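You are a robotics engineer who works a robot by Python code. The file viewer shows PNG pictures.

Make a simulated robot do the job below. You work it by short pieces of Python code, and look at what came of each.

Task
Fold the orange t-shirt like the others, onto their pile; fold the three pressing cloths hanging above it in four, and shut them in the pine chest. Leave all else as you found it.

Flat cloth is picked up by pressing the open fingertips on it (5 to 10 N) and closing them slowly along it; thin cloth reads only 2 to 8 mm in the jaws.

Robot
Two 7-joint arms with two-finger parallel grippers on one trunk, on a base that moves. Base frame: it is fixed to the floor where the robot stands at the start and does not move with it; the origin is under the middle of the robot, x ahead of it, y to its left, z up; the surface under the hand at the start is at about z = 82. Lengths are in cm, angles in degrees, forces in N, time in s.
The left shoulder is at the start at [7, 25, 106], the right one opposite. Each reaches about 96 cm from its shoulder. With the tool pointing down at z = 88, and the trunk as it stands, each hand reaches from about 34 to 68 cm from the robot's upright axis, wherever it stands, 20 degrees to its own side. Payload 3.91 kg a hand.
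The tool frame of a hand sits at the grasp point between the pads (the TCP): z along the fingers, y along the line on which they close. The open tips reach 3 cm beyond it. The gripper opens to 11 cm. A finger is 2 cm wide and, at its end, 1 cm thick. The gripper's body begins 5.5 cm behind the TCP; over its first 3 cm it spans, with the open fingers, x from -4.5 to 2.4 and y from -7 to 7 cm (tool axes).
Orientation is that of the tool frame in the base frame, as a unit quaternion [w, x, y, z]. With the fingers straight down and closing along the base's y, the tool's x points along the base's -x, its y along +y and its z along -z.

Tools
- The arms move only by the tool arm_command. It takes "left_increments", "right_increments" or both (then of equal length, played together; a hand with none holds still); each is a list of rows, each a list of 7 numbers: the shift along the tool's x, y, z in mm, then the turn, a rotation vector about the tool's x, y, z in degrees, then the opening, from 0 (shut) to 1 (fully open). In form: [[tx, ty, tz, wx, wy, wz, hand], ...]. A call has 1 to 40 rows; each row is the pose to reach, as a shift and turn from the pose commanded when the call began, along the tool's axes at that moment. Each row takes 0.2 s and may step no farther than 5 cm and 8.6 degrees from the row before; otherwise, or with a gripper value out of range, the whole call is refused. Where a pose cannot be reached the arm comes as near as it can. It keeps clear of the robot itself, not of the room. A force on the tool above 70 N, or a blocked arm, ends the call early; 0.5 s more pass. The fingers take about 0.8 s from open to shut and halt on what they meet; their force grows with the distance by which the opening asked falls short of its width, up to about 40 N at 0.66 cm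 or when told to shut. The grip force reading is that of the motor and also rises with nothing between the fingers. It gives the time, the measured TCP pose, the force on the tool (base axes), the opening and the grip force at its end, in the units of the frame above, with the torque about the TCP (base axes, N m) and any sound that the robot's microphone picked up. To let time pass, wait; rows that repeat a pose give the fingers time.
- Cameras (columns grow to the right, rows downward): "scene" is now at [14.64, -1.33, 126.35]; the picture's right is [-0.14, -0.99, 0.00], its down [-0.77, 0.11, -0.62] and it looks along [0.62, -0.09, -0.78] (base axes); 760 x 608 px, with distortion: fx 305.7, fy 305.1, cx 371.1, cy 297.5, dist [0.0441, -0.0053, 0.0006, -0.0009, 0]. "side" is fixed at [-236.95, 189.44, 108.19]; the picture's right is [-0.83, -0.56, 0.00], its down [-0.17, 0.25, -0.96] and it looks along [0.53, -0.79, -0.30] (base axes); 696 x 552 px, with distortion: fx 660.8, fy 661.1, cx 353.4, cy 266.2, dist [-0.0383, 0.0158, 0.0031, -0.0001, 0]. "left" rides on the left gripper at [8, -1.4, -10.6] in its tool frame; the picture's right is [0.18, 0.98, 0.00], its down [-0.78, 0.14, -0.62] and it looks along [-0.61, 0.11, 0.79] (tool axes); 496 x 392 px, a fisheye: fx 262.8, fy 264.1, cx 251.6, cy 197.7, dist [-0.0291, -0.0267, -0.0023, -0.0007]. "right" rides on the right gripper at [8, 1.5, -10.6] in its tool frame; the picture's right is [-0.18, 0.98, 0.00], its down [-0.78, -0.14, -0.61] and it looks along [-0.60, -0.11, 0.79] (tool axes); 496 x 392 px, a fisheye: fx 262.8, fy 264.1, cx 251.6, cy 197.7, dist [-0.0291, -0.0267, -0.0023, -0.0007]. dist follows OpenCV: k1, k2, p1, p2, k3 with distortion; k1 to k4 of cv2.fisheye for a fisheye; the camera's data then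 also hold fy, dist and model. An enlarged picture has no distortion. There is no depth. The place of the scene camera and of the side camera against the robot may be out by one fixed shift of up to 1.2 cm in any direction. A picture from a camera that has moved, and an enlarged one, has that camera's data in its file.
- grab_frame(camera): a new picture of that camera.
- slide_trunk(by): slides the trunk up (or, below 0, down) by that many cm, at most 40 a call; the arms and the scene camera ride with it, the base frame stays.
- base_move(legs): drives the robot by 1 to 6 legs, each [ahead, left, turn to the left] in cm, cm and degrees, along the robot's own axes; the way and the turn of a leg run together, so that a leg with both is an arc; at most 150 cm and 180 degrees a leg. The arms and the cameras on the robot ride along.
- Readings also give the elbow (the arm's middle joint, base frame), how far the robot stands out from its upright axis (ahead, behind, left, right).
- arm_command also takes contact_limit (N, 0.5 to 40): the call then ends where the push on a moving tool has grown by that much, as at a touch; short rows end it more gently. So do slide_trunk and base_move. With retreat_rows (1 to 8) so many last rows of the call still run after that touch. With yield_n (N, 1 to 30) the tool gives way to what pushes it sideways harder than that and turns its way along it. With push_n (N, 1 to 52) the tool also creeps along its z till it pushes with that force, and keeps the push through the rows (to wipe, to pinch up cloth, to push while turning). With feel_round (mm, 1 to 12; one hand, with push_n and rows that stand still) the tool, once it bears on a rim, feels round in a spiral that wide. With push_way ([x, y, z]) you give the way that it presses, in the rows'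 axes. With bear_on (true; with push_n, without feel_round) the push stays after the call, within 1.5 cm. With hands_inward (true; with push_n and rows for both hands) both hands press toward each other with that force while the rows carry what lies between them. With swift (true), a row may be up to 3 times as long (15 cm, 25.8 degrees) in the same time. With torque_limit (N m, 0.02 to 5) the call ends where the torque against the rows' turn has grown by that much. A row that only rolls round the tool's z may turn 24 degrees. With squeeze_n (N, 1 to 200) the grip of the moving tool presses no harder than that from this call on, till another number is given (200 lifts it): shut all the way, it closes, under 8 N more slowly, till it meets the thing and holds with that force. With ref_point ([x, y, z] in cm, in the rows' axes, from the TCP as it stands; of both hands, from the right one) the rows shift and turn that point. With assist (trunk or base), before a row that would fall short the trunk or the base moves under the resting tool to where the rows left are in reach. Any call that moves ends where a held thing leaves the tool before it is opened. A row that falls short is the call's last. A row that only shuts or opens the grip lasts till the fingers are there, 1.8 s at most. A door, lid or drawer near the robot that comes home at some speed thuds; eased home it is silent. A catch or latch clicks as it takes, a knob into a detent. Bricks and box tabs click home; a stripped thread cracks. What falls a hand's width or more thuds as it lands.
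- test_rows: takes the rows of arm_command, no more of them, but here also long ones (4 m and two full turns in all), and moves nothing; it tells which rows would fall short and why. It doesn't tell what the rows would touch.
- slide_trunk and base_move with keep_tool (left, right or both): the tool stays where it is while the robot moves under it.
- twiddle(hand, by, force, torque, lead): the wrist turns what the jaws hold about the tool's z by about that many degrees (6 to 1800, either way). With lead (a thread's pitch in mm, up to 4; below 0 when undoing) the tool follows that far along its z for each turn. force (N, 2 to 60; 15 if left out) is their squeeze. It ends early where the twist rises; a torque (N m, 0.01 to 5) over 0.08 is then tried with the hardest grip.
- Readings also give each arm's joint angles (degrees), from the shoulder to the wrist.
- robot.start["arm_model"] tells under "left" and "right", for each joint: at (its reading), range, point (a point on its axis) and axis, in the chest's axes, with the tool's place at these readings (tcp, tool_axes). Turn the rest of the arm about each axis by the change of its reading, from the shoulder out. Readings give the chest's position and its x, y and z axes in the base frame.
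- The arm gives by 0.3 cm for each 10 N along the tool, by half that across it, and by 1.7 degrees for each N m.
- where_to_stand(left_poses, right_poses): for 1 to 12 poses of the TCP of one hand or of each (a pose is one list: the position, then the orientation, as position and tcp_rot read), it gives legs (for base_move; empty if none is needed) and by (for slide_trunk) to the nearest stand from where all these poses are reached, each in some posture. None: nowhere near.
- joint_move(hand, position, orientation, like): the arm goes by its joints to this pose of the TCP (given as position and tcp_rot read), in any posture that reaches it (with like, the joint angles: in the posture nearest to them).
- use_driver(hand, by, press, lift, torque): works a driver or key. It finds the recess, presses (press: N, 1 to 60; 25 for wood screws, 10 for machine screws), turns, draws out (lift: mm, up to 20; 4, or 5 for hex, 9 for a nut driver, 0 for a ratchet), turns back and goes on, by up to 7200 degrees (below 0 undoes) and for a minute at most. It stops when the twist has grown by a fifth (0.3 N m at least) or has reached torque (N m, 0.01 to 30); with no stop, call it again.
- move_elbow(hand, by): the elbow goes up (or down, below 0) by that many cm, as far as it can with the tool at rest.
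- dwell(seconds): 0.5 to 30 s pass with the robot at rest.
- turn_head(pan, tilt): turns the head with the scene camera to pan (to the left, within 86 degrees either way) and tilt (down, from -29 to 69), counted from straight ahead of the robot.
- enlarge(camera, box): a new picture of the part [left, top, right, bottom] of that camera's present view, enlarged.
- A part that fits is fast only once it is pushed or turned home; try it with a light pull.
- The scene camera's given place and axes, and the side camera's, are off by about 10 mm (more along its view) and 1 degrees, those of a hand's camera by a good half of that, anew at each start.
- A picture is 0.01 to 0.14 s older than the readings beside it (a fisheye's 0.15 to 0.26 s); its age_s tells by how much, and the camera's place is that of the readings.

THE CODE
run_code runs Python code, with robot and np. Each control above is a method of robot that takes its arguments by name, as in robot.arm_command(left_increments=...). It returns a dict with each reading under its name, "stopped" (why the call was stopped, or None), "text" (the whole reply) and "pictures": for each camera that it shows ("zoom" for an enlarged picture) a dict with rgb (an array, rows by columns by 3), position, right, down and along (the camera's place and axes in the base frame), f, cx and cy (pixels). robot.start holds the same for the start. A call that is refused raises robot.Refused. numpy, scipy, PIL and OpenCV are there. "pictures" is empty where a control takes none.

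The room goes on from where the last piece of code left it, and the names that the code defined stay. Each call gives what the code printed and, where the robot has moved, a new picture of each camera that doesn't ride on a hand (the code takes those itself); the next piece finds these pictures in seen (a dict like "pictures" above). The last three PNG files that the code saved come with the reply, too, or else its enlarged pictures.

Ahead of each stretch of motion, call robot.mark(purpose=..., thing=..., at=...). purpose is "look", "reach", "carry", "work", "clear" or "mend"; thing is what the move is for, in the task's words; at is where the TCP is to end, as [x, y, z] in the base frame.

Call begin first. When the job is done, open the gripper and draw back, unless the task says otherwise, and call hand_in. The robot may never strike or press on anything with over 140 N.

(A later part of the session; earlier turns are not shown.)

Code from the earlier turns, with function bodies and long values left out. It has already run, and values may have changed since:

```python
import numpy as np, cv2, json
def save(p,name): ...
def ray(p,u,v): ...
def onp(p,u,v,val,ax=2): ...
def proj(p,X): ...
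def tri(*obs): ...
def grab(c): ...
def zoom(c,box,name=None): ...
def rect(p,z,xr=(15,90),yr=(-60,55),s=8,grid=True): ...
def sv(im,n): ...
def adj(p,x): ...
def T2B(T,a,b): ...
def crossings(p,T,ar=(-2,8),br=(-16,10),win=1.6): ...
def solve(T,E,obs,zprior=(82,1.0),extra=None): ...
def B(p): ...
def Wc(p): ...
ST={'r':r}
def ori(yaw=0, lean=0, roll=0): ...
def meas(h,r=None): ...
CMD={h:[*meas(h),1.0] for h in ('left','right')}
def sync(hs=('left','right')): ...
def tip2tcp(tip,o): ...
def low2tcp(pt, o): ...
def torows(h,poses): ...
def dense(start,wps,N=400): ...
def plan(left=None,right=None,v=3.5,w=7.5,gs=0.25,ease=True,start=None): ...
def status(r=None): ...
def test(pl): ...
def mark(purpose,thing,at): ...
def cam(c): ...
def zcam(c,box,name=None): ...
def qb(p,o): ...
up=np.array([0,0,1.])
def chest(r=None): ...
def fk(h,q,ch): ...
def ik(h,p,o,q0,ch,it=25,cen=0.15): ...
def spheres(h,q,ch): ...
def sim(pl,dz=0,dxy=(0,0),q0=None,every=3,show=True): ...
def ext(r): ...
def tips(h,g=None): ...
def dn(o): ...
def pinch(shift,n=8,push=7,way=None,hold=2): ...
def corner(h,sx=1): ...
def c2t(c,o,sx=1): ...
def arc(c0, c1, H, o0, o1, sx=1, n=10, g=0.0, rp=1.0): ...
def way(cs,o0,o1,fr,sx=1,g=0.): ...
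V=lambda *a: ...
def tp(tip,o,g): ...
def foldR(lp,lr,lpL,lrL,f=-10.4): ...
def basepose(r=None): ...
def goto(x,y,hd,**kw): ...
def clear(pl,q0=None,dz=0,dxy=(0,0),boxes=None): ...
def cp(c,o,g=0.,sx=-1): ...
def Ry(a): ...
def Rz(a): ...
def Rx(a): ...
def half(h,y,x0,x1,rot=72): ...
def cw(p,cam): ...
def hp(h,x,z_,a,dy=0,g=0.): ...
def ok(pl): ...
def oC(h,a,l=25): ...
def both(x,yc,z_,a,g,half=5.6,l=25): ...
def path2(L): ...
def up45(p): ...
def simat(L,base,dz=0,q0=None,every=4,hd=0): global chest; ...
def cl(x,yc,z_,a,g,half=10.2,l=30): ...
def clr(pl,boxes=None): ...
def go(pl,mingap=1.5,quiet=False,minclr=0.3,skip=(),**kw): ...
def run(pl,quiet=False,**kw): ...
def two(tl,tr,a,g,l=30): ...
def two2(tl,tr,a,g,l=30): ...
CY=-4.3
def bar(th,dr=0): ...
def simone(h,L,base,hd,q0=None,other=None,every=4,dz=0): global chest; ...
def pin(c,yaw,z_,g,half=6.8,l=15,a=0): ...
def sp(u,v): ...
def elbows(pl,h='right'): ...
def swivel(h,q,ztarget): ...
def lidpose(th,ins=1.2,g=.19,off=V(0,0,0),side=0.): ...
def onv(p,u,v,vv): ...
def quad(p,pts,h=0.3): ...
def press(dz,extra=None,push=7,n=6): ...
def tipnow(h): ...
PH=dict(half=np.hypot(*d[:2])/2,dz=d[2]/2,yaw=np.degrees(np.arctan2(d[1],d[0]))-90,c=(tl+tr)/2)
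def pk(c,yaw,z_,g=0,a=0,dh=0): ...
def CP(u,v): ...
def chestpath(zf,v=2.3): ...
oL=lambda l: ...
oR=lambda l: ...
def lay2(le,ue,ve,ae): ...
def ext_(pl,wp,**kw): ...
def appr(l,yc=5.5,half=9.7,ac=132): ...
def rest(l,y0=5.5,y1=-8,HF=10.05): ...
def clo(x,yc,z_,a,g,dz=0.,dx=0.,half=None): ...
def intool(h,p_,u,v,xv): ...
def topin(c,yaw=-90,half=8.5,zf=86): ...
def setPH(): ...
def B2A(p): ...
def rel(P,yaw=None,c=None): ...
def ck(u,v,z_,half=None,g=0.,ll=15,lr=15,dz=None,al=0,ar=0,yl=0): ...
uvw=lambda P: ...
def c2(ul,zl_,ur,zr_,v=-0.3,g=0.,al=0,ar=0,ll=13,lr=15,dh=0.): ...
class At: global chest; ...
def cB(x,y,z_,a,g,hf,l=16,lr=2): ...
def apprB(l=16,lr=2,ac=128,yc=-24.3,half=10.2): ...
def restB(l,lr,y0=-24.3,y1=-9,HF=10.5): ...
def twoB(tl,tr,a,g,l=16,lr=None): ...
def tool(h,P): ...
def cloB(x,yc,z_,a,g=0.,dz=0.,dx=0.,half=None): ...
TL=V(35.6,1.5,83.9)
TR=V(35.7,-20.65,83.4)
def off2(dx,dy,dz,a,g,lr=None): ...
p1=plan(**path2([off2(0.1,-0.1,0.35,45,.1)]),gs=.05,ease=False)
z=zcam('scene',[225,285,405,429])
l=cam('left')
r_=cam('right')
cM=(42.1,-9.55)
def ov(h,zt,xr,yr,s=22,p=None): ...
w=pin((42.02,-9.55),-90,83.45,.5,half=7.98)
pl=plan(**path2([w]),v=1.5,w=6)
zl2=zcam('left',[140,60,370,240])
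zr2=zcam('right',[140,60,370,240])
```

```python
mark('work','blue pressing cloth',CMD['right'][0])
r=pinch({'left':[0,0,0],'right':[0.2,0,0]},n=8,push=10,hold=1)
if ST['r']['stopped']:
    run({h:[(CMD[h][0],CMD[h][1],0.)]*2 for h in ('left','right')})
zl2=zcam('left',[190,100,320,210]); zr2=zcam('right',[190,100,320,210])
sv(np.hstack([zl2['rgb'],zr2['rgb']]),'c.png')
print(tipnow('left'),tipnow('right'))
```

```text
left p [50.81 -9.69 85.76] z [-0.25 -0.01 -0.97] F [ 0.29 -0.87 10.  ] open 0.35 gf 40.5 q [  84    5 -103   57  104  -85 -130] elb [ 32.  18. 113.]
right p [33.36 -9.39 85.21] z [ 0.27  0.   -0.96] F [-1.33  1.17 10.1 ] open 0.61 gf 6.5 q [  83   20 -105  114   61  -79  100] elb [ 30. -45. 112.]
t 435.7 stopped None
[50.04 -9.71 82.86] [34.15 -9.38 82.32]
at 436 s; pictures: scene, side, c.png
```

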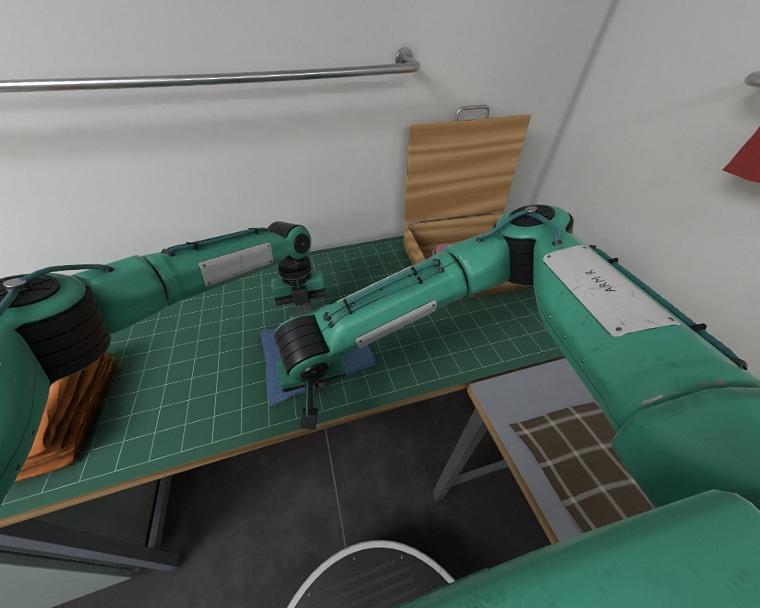

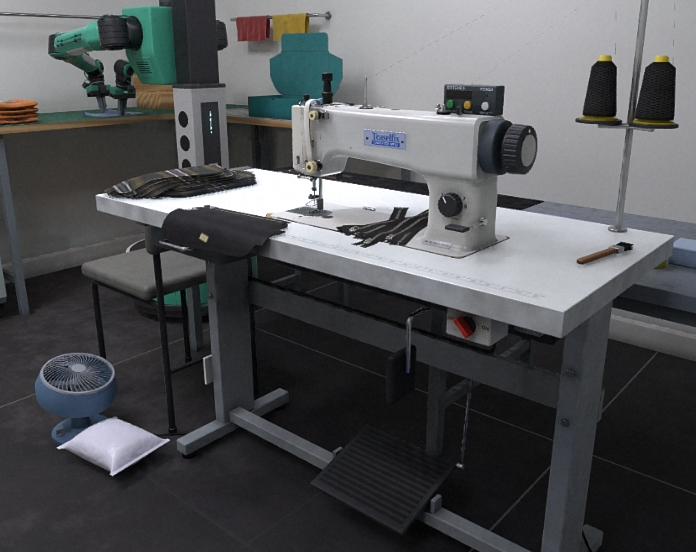

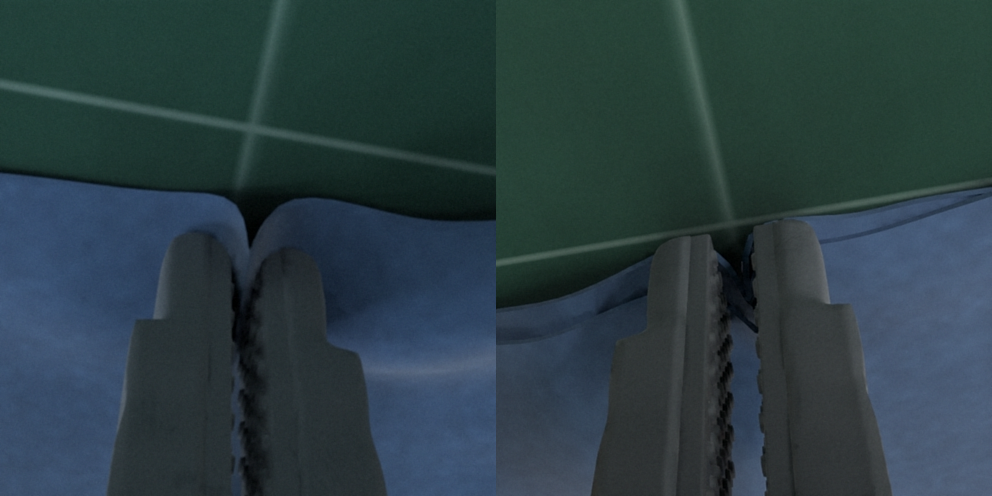

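```python
setPH()
pl=plan(**path2([pk(PH['c'],PH['yaw'],88.5)]),v=1.5,w=6)
go(pl)
zl2=zcam('left',[120,40,390,240]); zr2=zcam('right',[120,40,390,240])
sv(np.hstack([zl2['rgb'],zr2['rgb']]),'c.png')
sv(np.vstack([ov('left',82.6,(42,58),(-25,6),24),ov('right',82.3,(28,44),(-25,6),24)]),'a.png')
```

```text
{'half': np.float64(7.9469663903673915), 'dz': np.float64(0.270322908618553), 'yaw': np.float64(-91.21142352828086), 'c': array([42.1 , -9.55, 82.59])}
gap 10.2 {('left', 'table'): (1.5, 0, 20), ('right', 'table'): (1.0, 0, 20)}
left p [50.86 -9.7  91.25] z [-0.26  0.01 -0.97] F [-0.12  0.19 -0.8 ] open 0.35 gf 39.9 q [  89    6 -101   59  106  -89 -129] elb [ 32.  18. 116.]
right p [33.44 -9.45 90.71] z [ 0.25 -0.01 -0.97] F [-0.11  0.09 -0.1 ] open 0.23 gf 40.2 q [  88   20 -101  116   68  -83  100] elb [ 30. -46. 116.]
t 437.5 stopped None
at 438 s; pictures: scene, side, c.png, a.png
```

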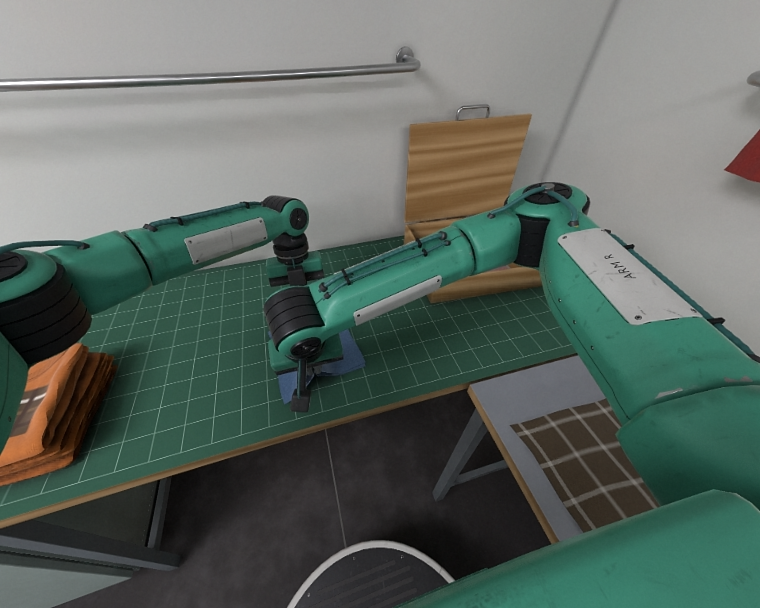

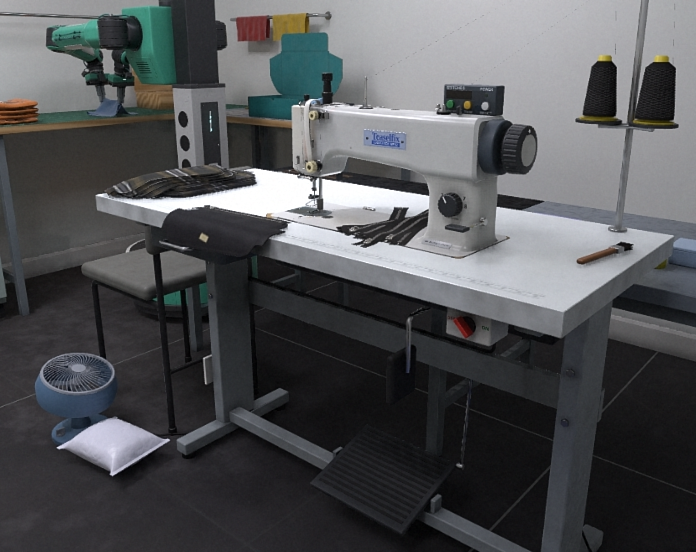

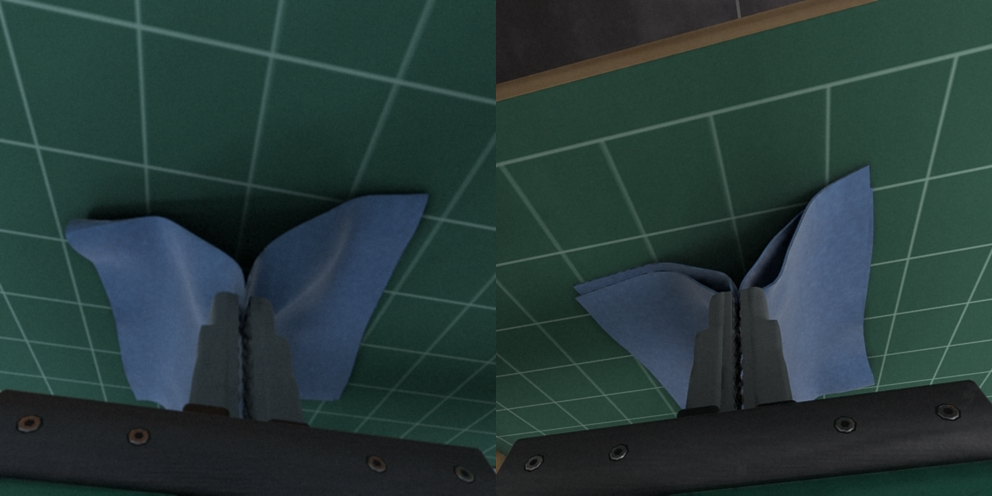

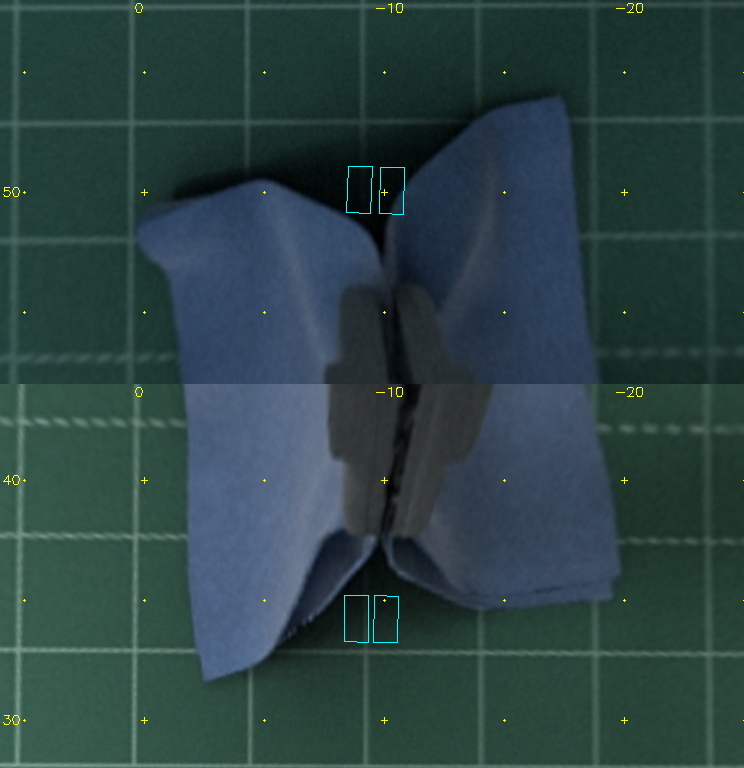

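```python
zr2=zcam('right',[215,115,295,195],'a.png')
im=zr2['rgb'].astype(float); sv(np.clip((im/255)**0.6*330,0,255).astype(np.uint8),'a.png')
z=zcam('scene',[270,350,350,414],'b.png')
```

```text
at 438 s; pictures: a.png, b.png
```

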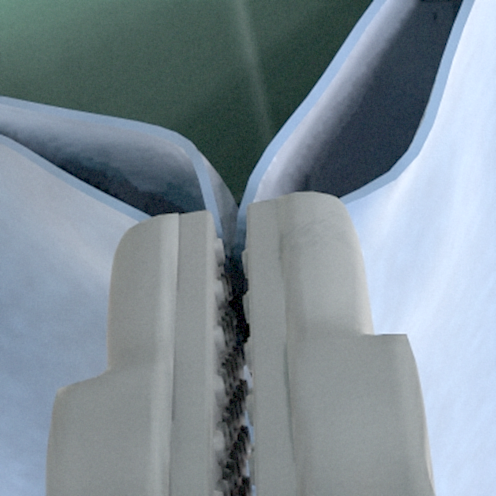

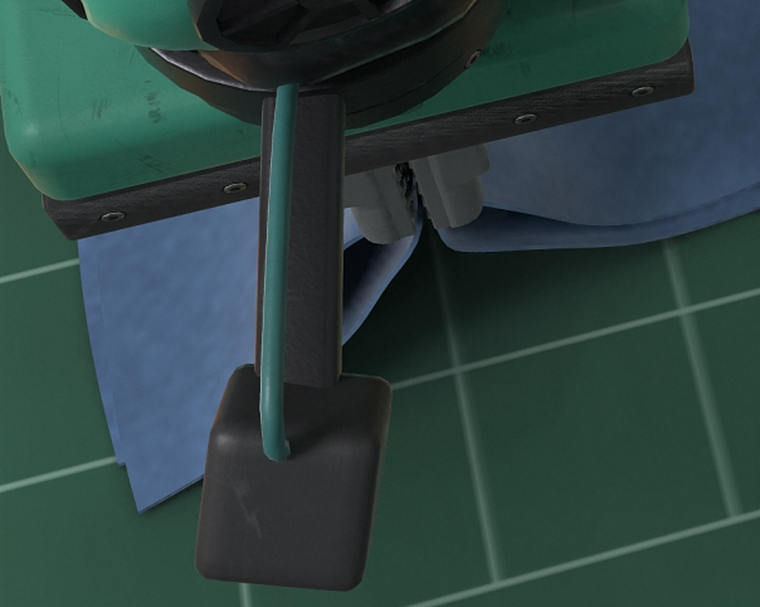

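```python
bA=basepose(); bB=V(1,-8.7,-20)
cA=B2A(CP(19.5,0.0)); yA=CY+bA[2]-bB[2]; print(cA,yA)
pl=plan(**path2([pk(PH['c'],-91,93),pk((43,-12),-84,98),pk((45,-21),-45,101.5),pk((48,-31),-10,102.5),pk(cA,yA,102.5)]),v=2.8,w=6.5)
mark('carry','blue pressing cloth',pl['right'][-1][0])
go(pl)
l=cam('left'); r_=cam('right'); sv(np.hstack([l['rgb'],r_['rgb']]),'b.png')
z=zcam('scene',[360,210,500,322],'a.png')
zl2=zcam('left',[170,30,350,210]); zr2=zcam('right',[170,30,350,210])
sv(np.hstack([zl2['rgb'],zr2['rgb']]),'c.png')
```

```text
[ 51.8  -37.01] 15.759328473804647
gap 10.4 {}
left p [ 49.37 -28.52 105.08] z [ 0.07 -0.24 -0.97] F [-0.08 -0.21 -0.6 ] open 0.32 gf 40.0 q [ 104   -8 -103   60  112  -70  -10] elb [ 30.   9. 127.]
right p [ 54.26 -45.43 104.77] z [-0.07  0.25 -0.97] F [0.36 0.44 0.1 ] open 0.2 gf 39.8 q [ 93  48 -86  70 105 -94 -82] elb [ 20. -62. 120.]
t 443.1 stopped None
at 443 s; pictures: scene, side, b.png, a.png, c.png
```

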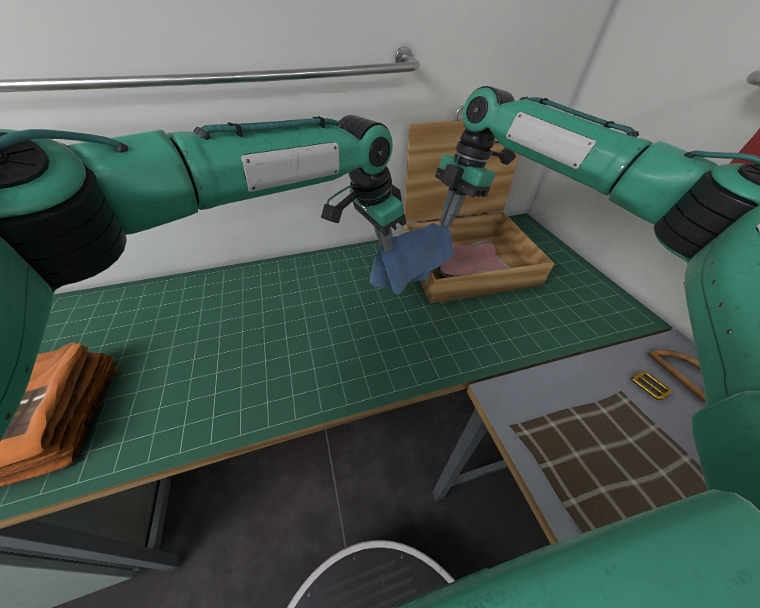

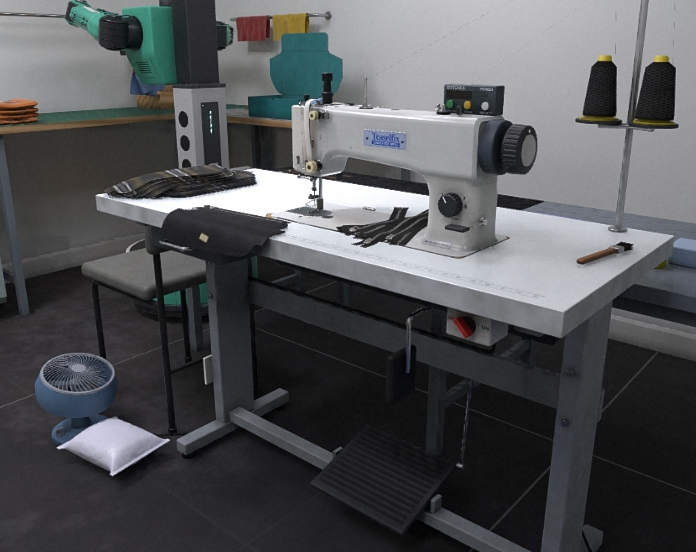

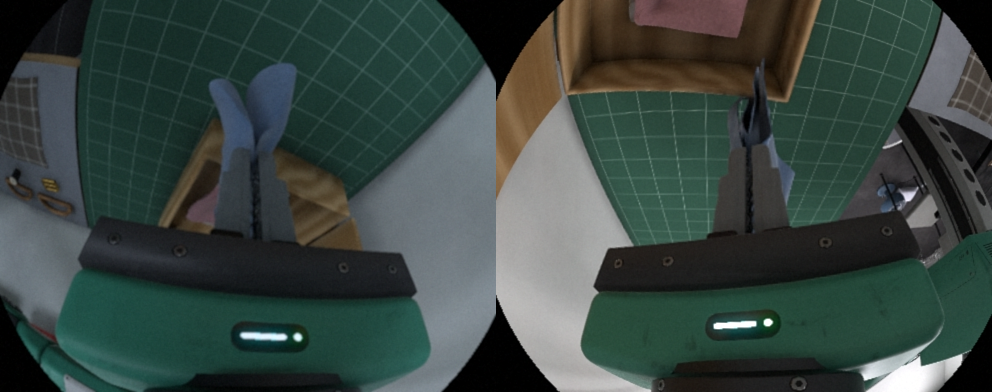

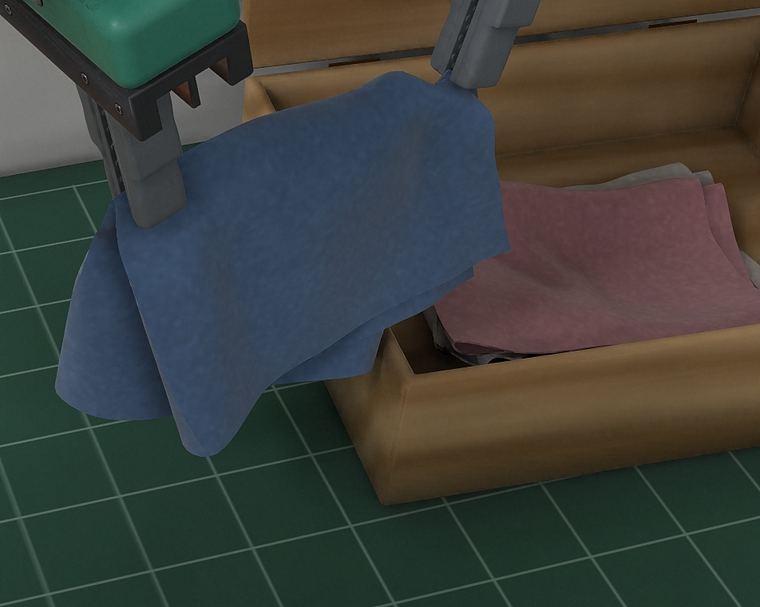

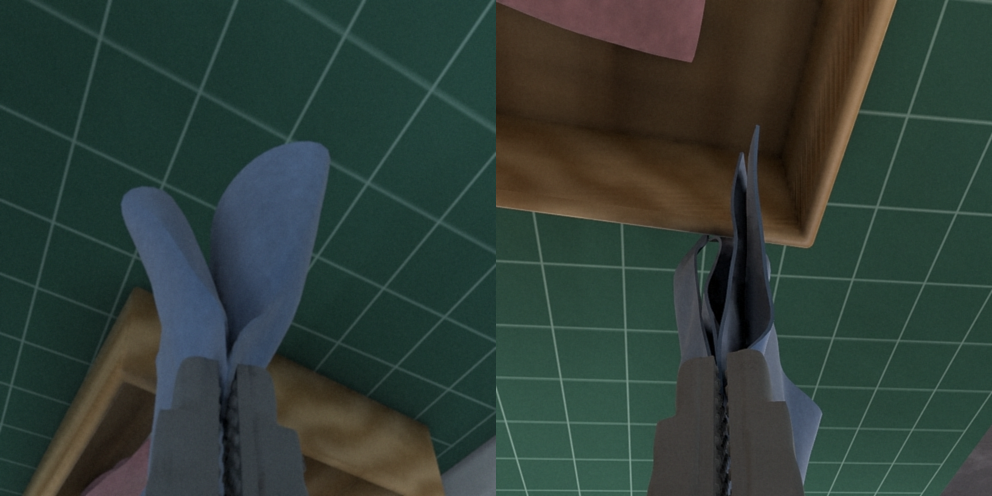

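```python
for nm,t in (('front outer',tri((z,510,250),(zr2,261,125))),('front inner',tri((z,473,273),(zr2,246,153))),('back',tri((z,369,374),(zr2,215,237))),('front tube',tri((z,207,456),(zl2,140,188))),('back tube',tri((z,57,390),(zl2,320,146)))): print(nm,t,rel(t[0]))
zr3=zcam('right',[215,85,295,165]); sv(np.clip((zr3['rgb']/255.)**0.6*330,0,255).astype(np.uint8),'a.png')
z3=zcam('scene',[415,210,470,290],'b.png')
```

```text
front outer (array([ 52.6 , -47.9 ,  92.61]), [0.0, 0.0]) [ -2.3 -10.7  -9.4]
front inner (array([ 52.84, -46.4 ,  91.42]), [0.02, 0.02]) [ -1.6  -9.4 -10.6]
back (array([ 52.73, -41.01,  87.17]), [0.76, 0.76]) [ -0.2  -4.1 -14.9]
front tube (array([ 46.1 , -31.02,  90.3 ]), [0.04, 0.04]) [ -3.8   7.3 -11.7]
back tube (array([ 51.59, -26.12,  90.61]), [0.19, 0.19]) [  2.8  10.5 -11.4]
at 443 s; pictures: a.png, b.png
```

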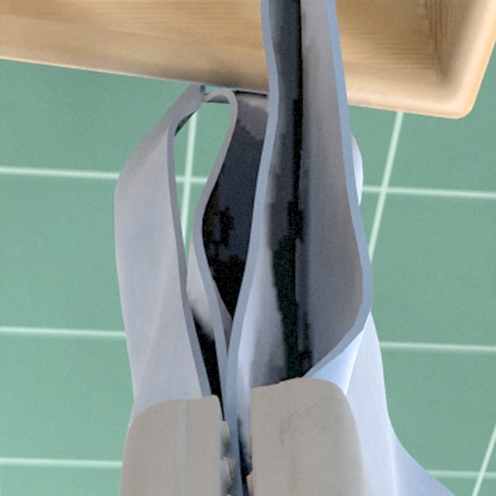

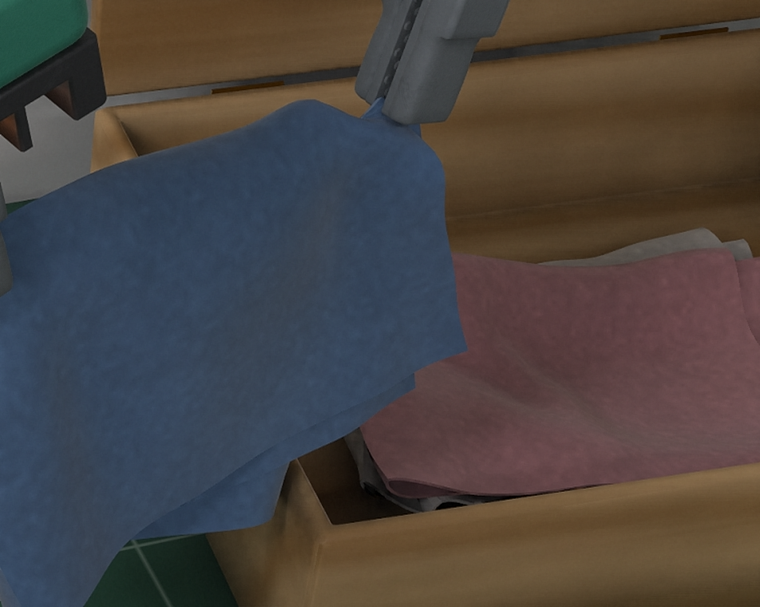

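```python
def mk(xl,zl_,xr,zr_,yc,g=0.,al=0,ar=0,ll=15,lr=15,dh=0.,gl=None):
    hf=np.sqrt(max((2*PH['half'])**2-(xl-xr)**2-(zl_-zr_-2*PH['dz'])**2,1))/2+dh
    yw=-np.degrees(np.arctan2(xl-xr,2*hf))
    return {'left':tp(V(xl,yc+hf,zl_),Rz(yw)*oC('left',al,ll),g if gl is None else gl),'right':tp(V(xr,yc-hf,zr_),Rz(yw)*oC('right',ar,lr),g)}
pl=plan(**path2([mk(47,103,48.5,102.4,-27,al=-5),mk(44,98.2,44,97.6,-20,al=-12)]),v=2.2,w=5)
mark('mend','blue pressing cloth',pl['right'][-1][0])
go(pl)
z=zcam('scene',[290,255,430,367],'a.png')
zl2=zcam('left',[170,30,350,210]); zr2=zcam('right',[170,30,350,210])
sv(np.hstack([zl2['rgb'],zr2['rgb']]),'c.png')
```

```text
gap 12.6 {}
left p [ 44.56 -11.2  100.6 ] z [-0.21 -0.25 -0.95] F [ 0.11 -0.09 -0.5 ] open 0.32 gf 39.9 q [ 100   17 -102   83  118  -74  -28] elb [ 30.  26. 124.]
right p [ 44.09 -28.71 100.12] z [-0.01  0.26 -0.97] F [0.55 0.46 0.1 ] open 0.2 gf 40.2 q [ 91  48 -90 102 100 -79 -37] elb [ 20. -62. 118.]
t 446.2 stopped None
at 447 s; pictures: scene, side, a.png, c.png
```

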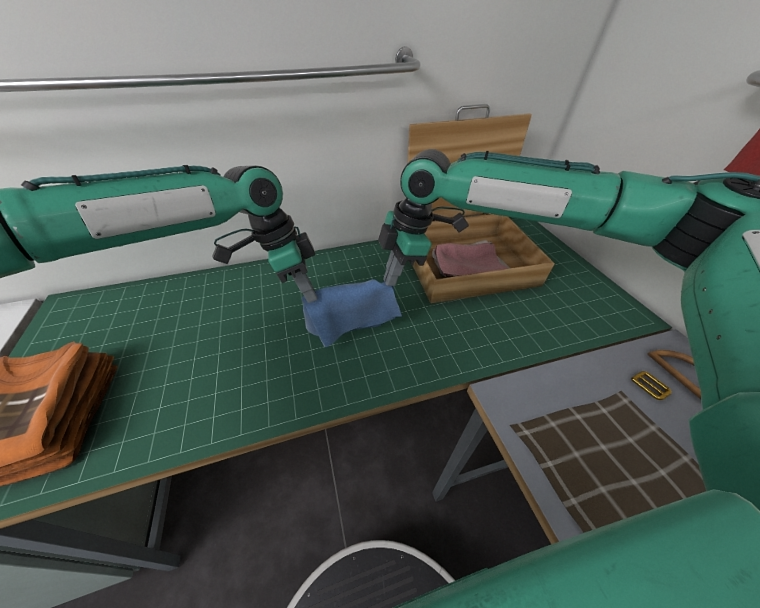

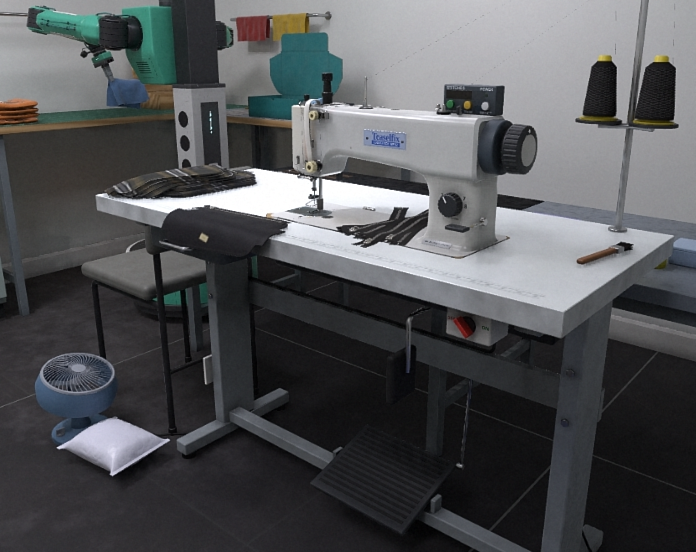

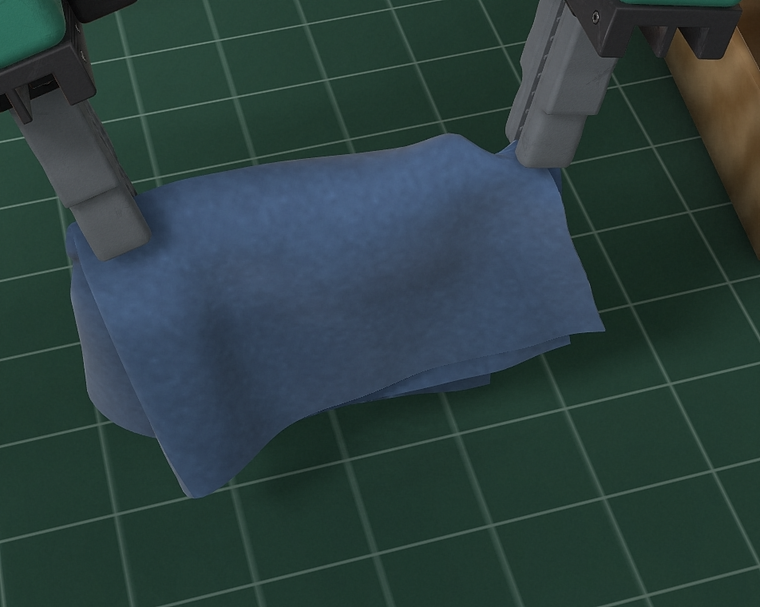

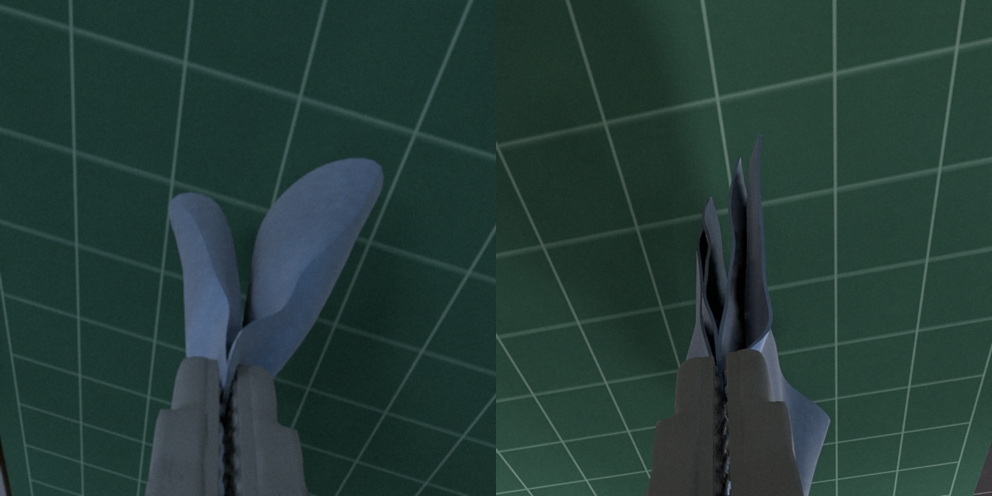

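```python
for nm,t in (('front outer',tri((z,605,331),(zr2,264,133))),('front inner',tri((z,570,343),(zr2,245,157))),('back',tri((z,489,384),(zr2,215,197))),('front tube',tri((z,197,497),(zl2,185,194))),('back tube',tri((z,92,405),(zl2,372,162)))): print(nm,t,rel(t[0]))
zr3=zcam('right',[215,70,295,165]); sv(np.clip((zr3['rgb']/255.)**0.6*330,0,255).astype(np.uint8),'a.png')
z3=zcam('scene',[355,290,410,334],'b.png')
```

```text
front outer (array([ 41.67, -30.35,  87.79]), [0.06, 0.06]) [ -2.4 -10.4  -9.7]
front inner (array([ 42.41, -29.13,  86.6 ]), [0.06, 0.06]) [ -1.7  -9.2 -10.9]
back (array([ 43.93, -26.04,  83.17]), [0.09, 0.09]) [ -0.1  -6.1 -14.3]
front tube (array([ 39.36, -12.68,  86.2 ]), [0.09, 0.09]) [ -4.6   7.3 -11.3]
back tube (array([46.09, -9.49, 85.28]), [0.34, 0.34]) [  2.2  10.4 -12.2]
at 447 s; pictures: a.png, b.png
```

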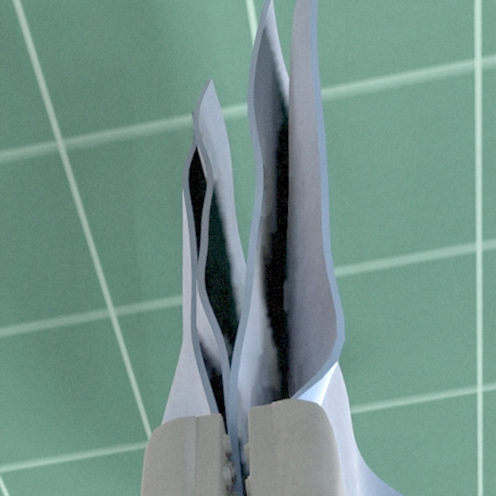

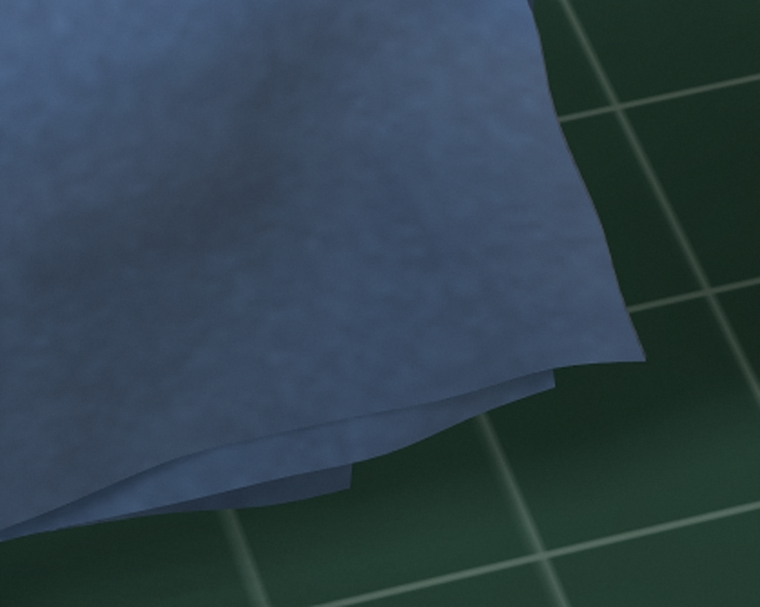

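```python
pl=plan(**path2([mk(45.6,97.4,45.4,95.5,-19.7,al=-12),mk(47,96.0,46.0,93.4,-17.0,al=-12)]),v=1.0,w=5)
go(pl)
z=zcam('scene',[290,255,430,367],'a.png')
zl2=zcam('left',[170,30,350,210]); zr2=zcam('right',[170,30,350,210])
sv(np.hstack([zl2['rgb'],zr2['rgb']]),'c.png')
```

```text
gap 12.7 {}
left p [47.64 -8.32 98.42] z [-0.22 -0.24 -0.95] F [ 0.36 -0.56 -0.7 ] open 0.32 gf 40.4 q [  96   18 -102   77  117  -77  -37] elb [ 30.  26. 122.]
right p [ 46.06 -25.63  95.89] z [ 0.01  0.26 -0.97] F [0.65 0.47 0.3 ] open 0.2 gf 39.3 q [ 87  43 -91  98  96 -75 -32] elb [ 23. -60. 116.]
t 449.2 stopped None
at 450 s; pictures: scene, side, a.png, c.png
```

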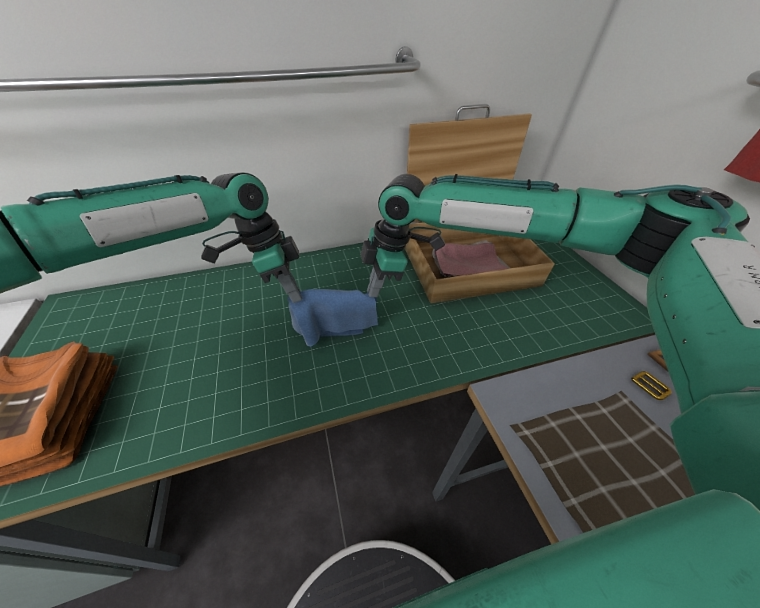

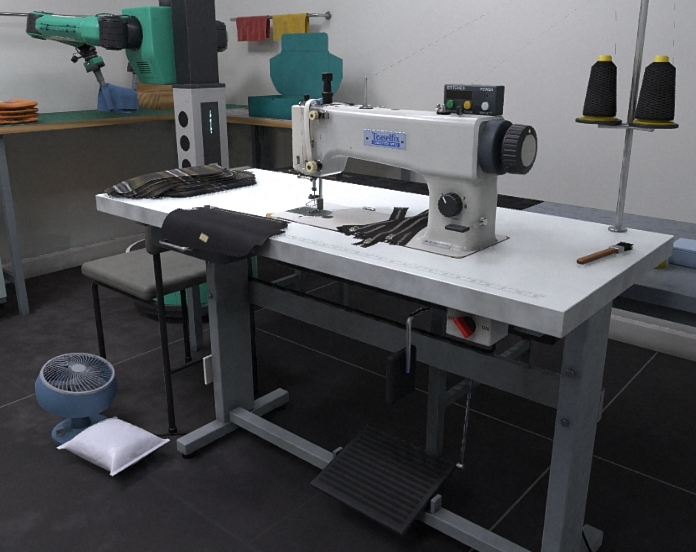

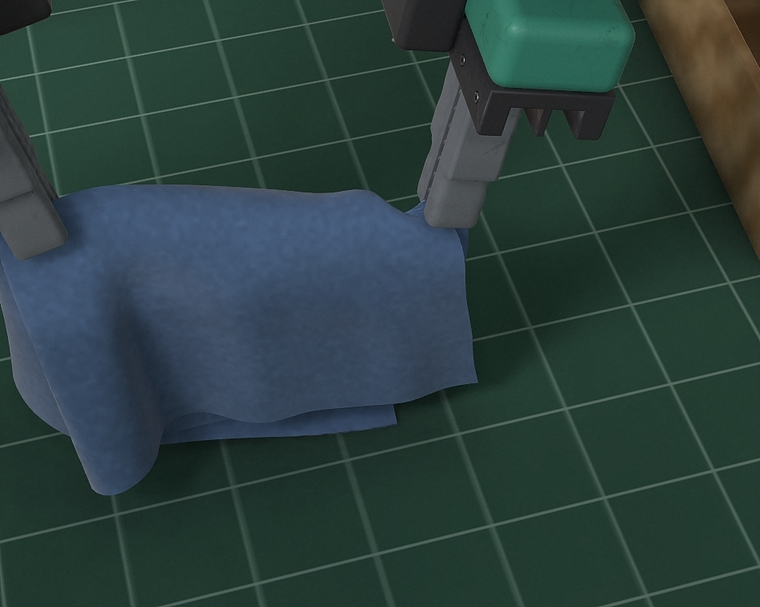

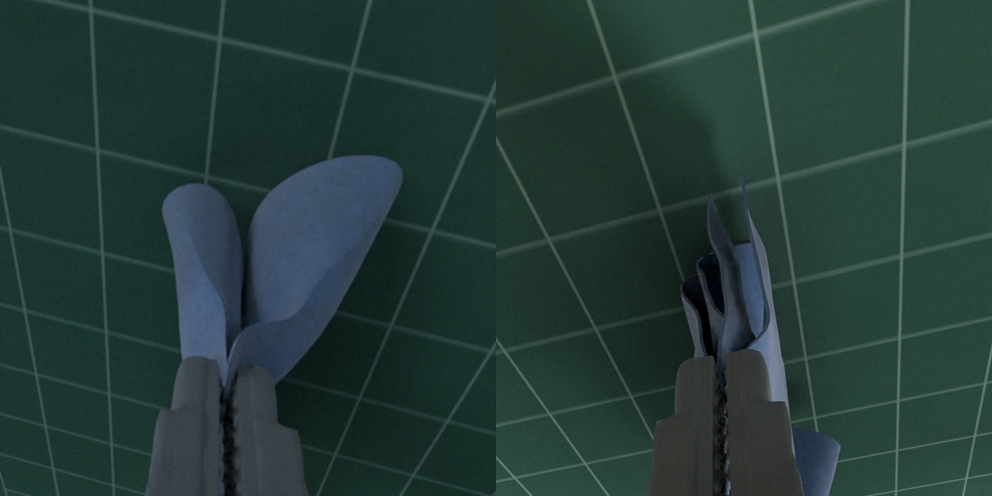

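```python
print('U',onp(z,397,424,82.1),onp(zr2,255,243,82.3)); print('T outer',tri((z,477,383),(zr2,247,175))); print('T inner',[onp(zr2,214,193,zz) for zz in (82.3,82.8)])
print('tubes',tri((z,105,494),(zl2,180,186)),onp(zl2,395,163,83.2),onp(zl2,395,163,84))
print(tipnow('left'),tipnow('right'))
zr3=zcam('right',[215,80,295,165]); sv(np.clip((zr3['rgb']/255.)**0.6*330,0,255).astype(np.uint8),'a.png')
```

```text
U [ 43.66 -21.8   82.1 ] [ 44.62 -22.26  82.3 ]
T outer (array([ 44.31, -25.59,  82.94]), [0.08, 0.08])
T inner [array([ 45.79, -24.85,  82.3 ]), array([ 45.75, -25.11,  82.8 ])]
tubes (array([42.1 , -9.13, 84.14]), [0.12, 0.12]) [50.2  -6.83 83.2 ] [50.15 -6.53 84.  ]
[46.97 -9.03 95.58] [ 46.09 -24.86  92.99]
at 450 s; pictures: a.png
```

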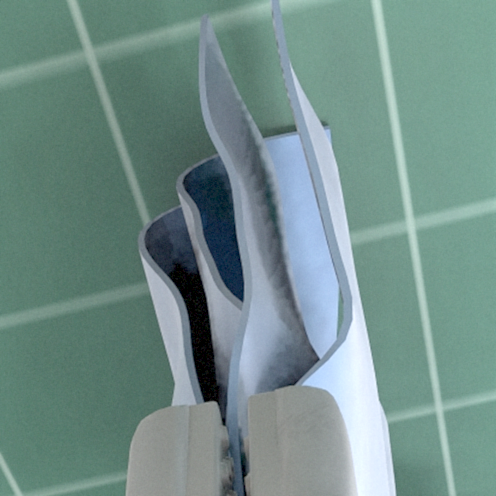

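```python
pl=plan(**path2([mk(51.5,94.4,48.4,92.3,-16.6,al=-12),mk(55,90.5,51.2,88.9,-16.3,al=-10,ar=-3)]),v=1.2,w=5)
go(pl)
z=zcam('scene',[280,250,420,362],'a.png')
zl2=zcam('left',[120,30,350,230]); zr2=zcam('right',[170,30,400,230])
sv(np.hstack([zl2['rgb'],zr2['rgb']]),'c.png')
```

```text
gap 12.7 {}
left p [55.63 -7.93 92.94] z [-0.23 -0.2  -0.95] F [ 0.21 -0.08 -0.5 ] open 0.32 gf 39.5 q [  90    8 -103   53  116  -82  -62] elb [ 32.  20. 117.]
right p [ 51.18 -24.83  91.36] z [ 0.01  0.26 -0.97] F [0.45 0.45 0.2 ] open 0.2 gf 40.1 q [ 84  37 -92  86  95 -72 -28] elb [ 25. -56. 114.]
t 452.5 stopped None
at 452 s; pictures: scene, side, a.png, c.png
```

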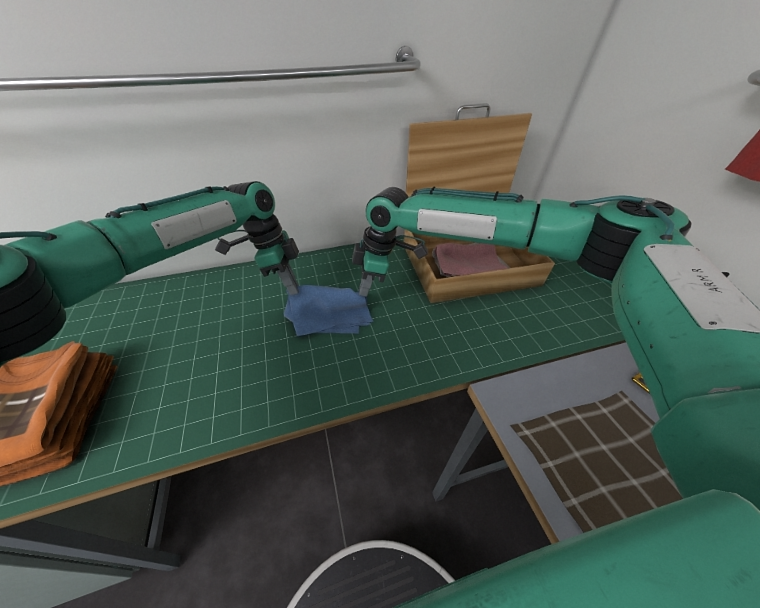

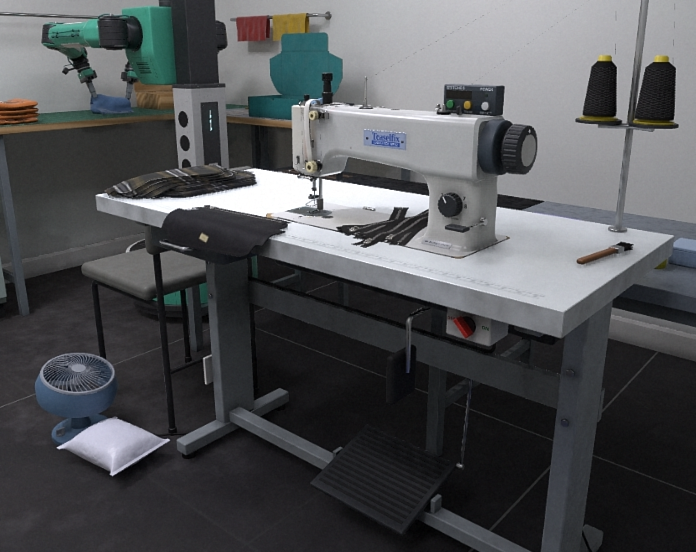

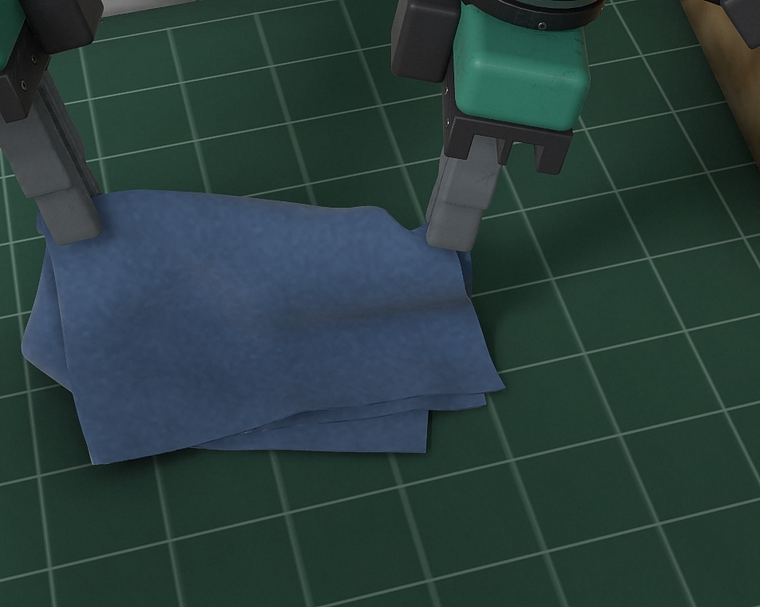

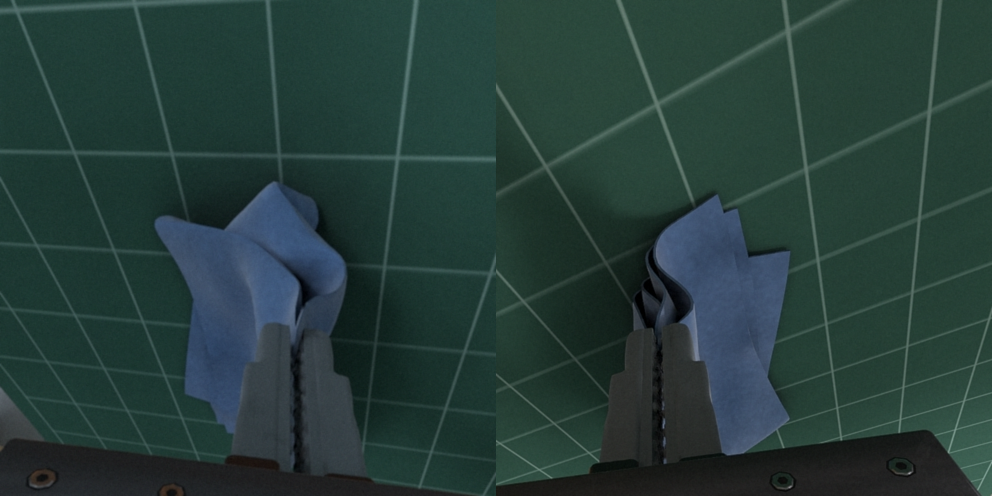

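```python
pl=plan(**path2([mk(59.3,88,54.3,86.6,-16.0,al=-3,ar=0),mk(62.6,84.9,57.0,83.9,-15.6,al=6,ar=0)]),v=1.4,w=5)
go(pl)
z=zcam('scene',[270,245,410,357],'a.png')
zl2=zcam('left',[90,30,350,250]); zr2=zcam('right',[170,30,430,250])
sv(np.hstack([zl2['rgb'],zr2['rgb']]),'c.png')
sv(rect(z,82.5,xr=(40,70),yr=(-34,4),s=20),'b.png')
```

```text
gap 12.7 {('left', 'table'): (3.0, 8, 20), ('right', 'table'): (2.0, 8, 20)}
left p [62.54 -7.16 87.31] z [-0.   -0.27 -0.96] F [ 0.07 -0.7  -0.2 ] open 0.32 gf 39.8 q [  84    5 -101   42  108  -69  -79] elb [ 32.  18. 113.]
right p [ 56.76 -23.77  86.62] z [ 0.08  0.24 -0.97] F [-0.35  0.47  4.  ] open 0.23 gf 40.0 q [ 81  30 -94  74  92 -67 -28] elb [ 27. -52. 112.]
t 454.8 stopped None
at 455 s; pictures: scene, side, a.png, c.png, b.png
```

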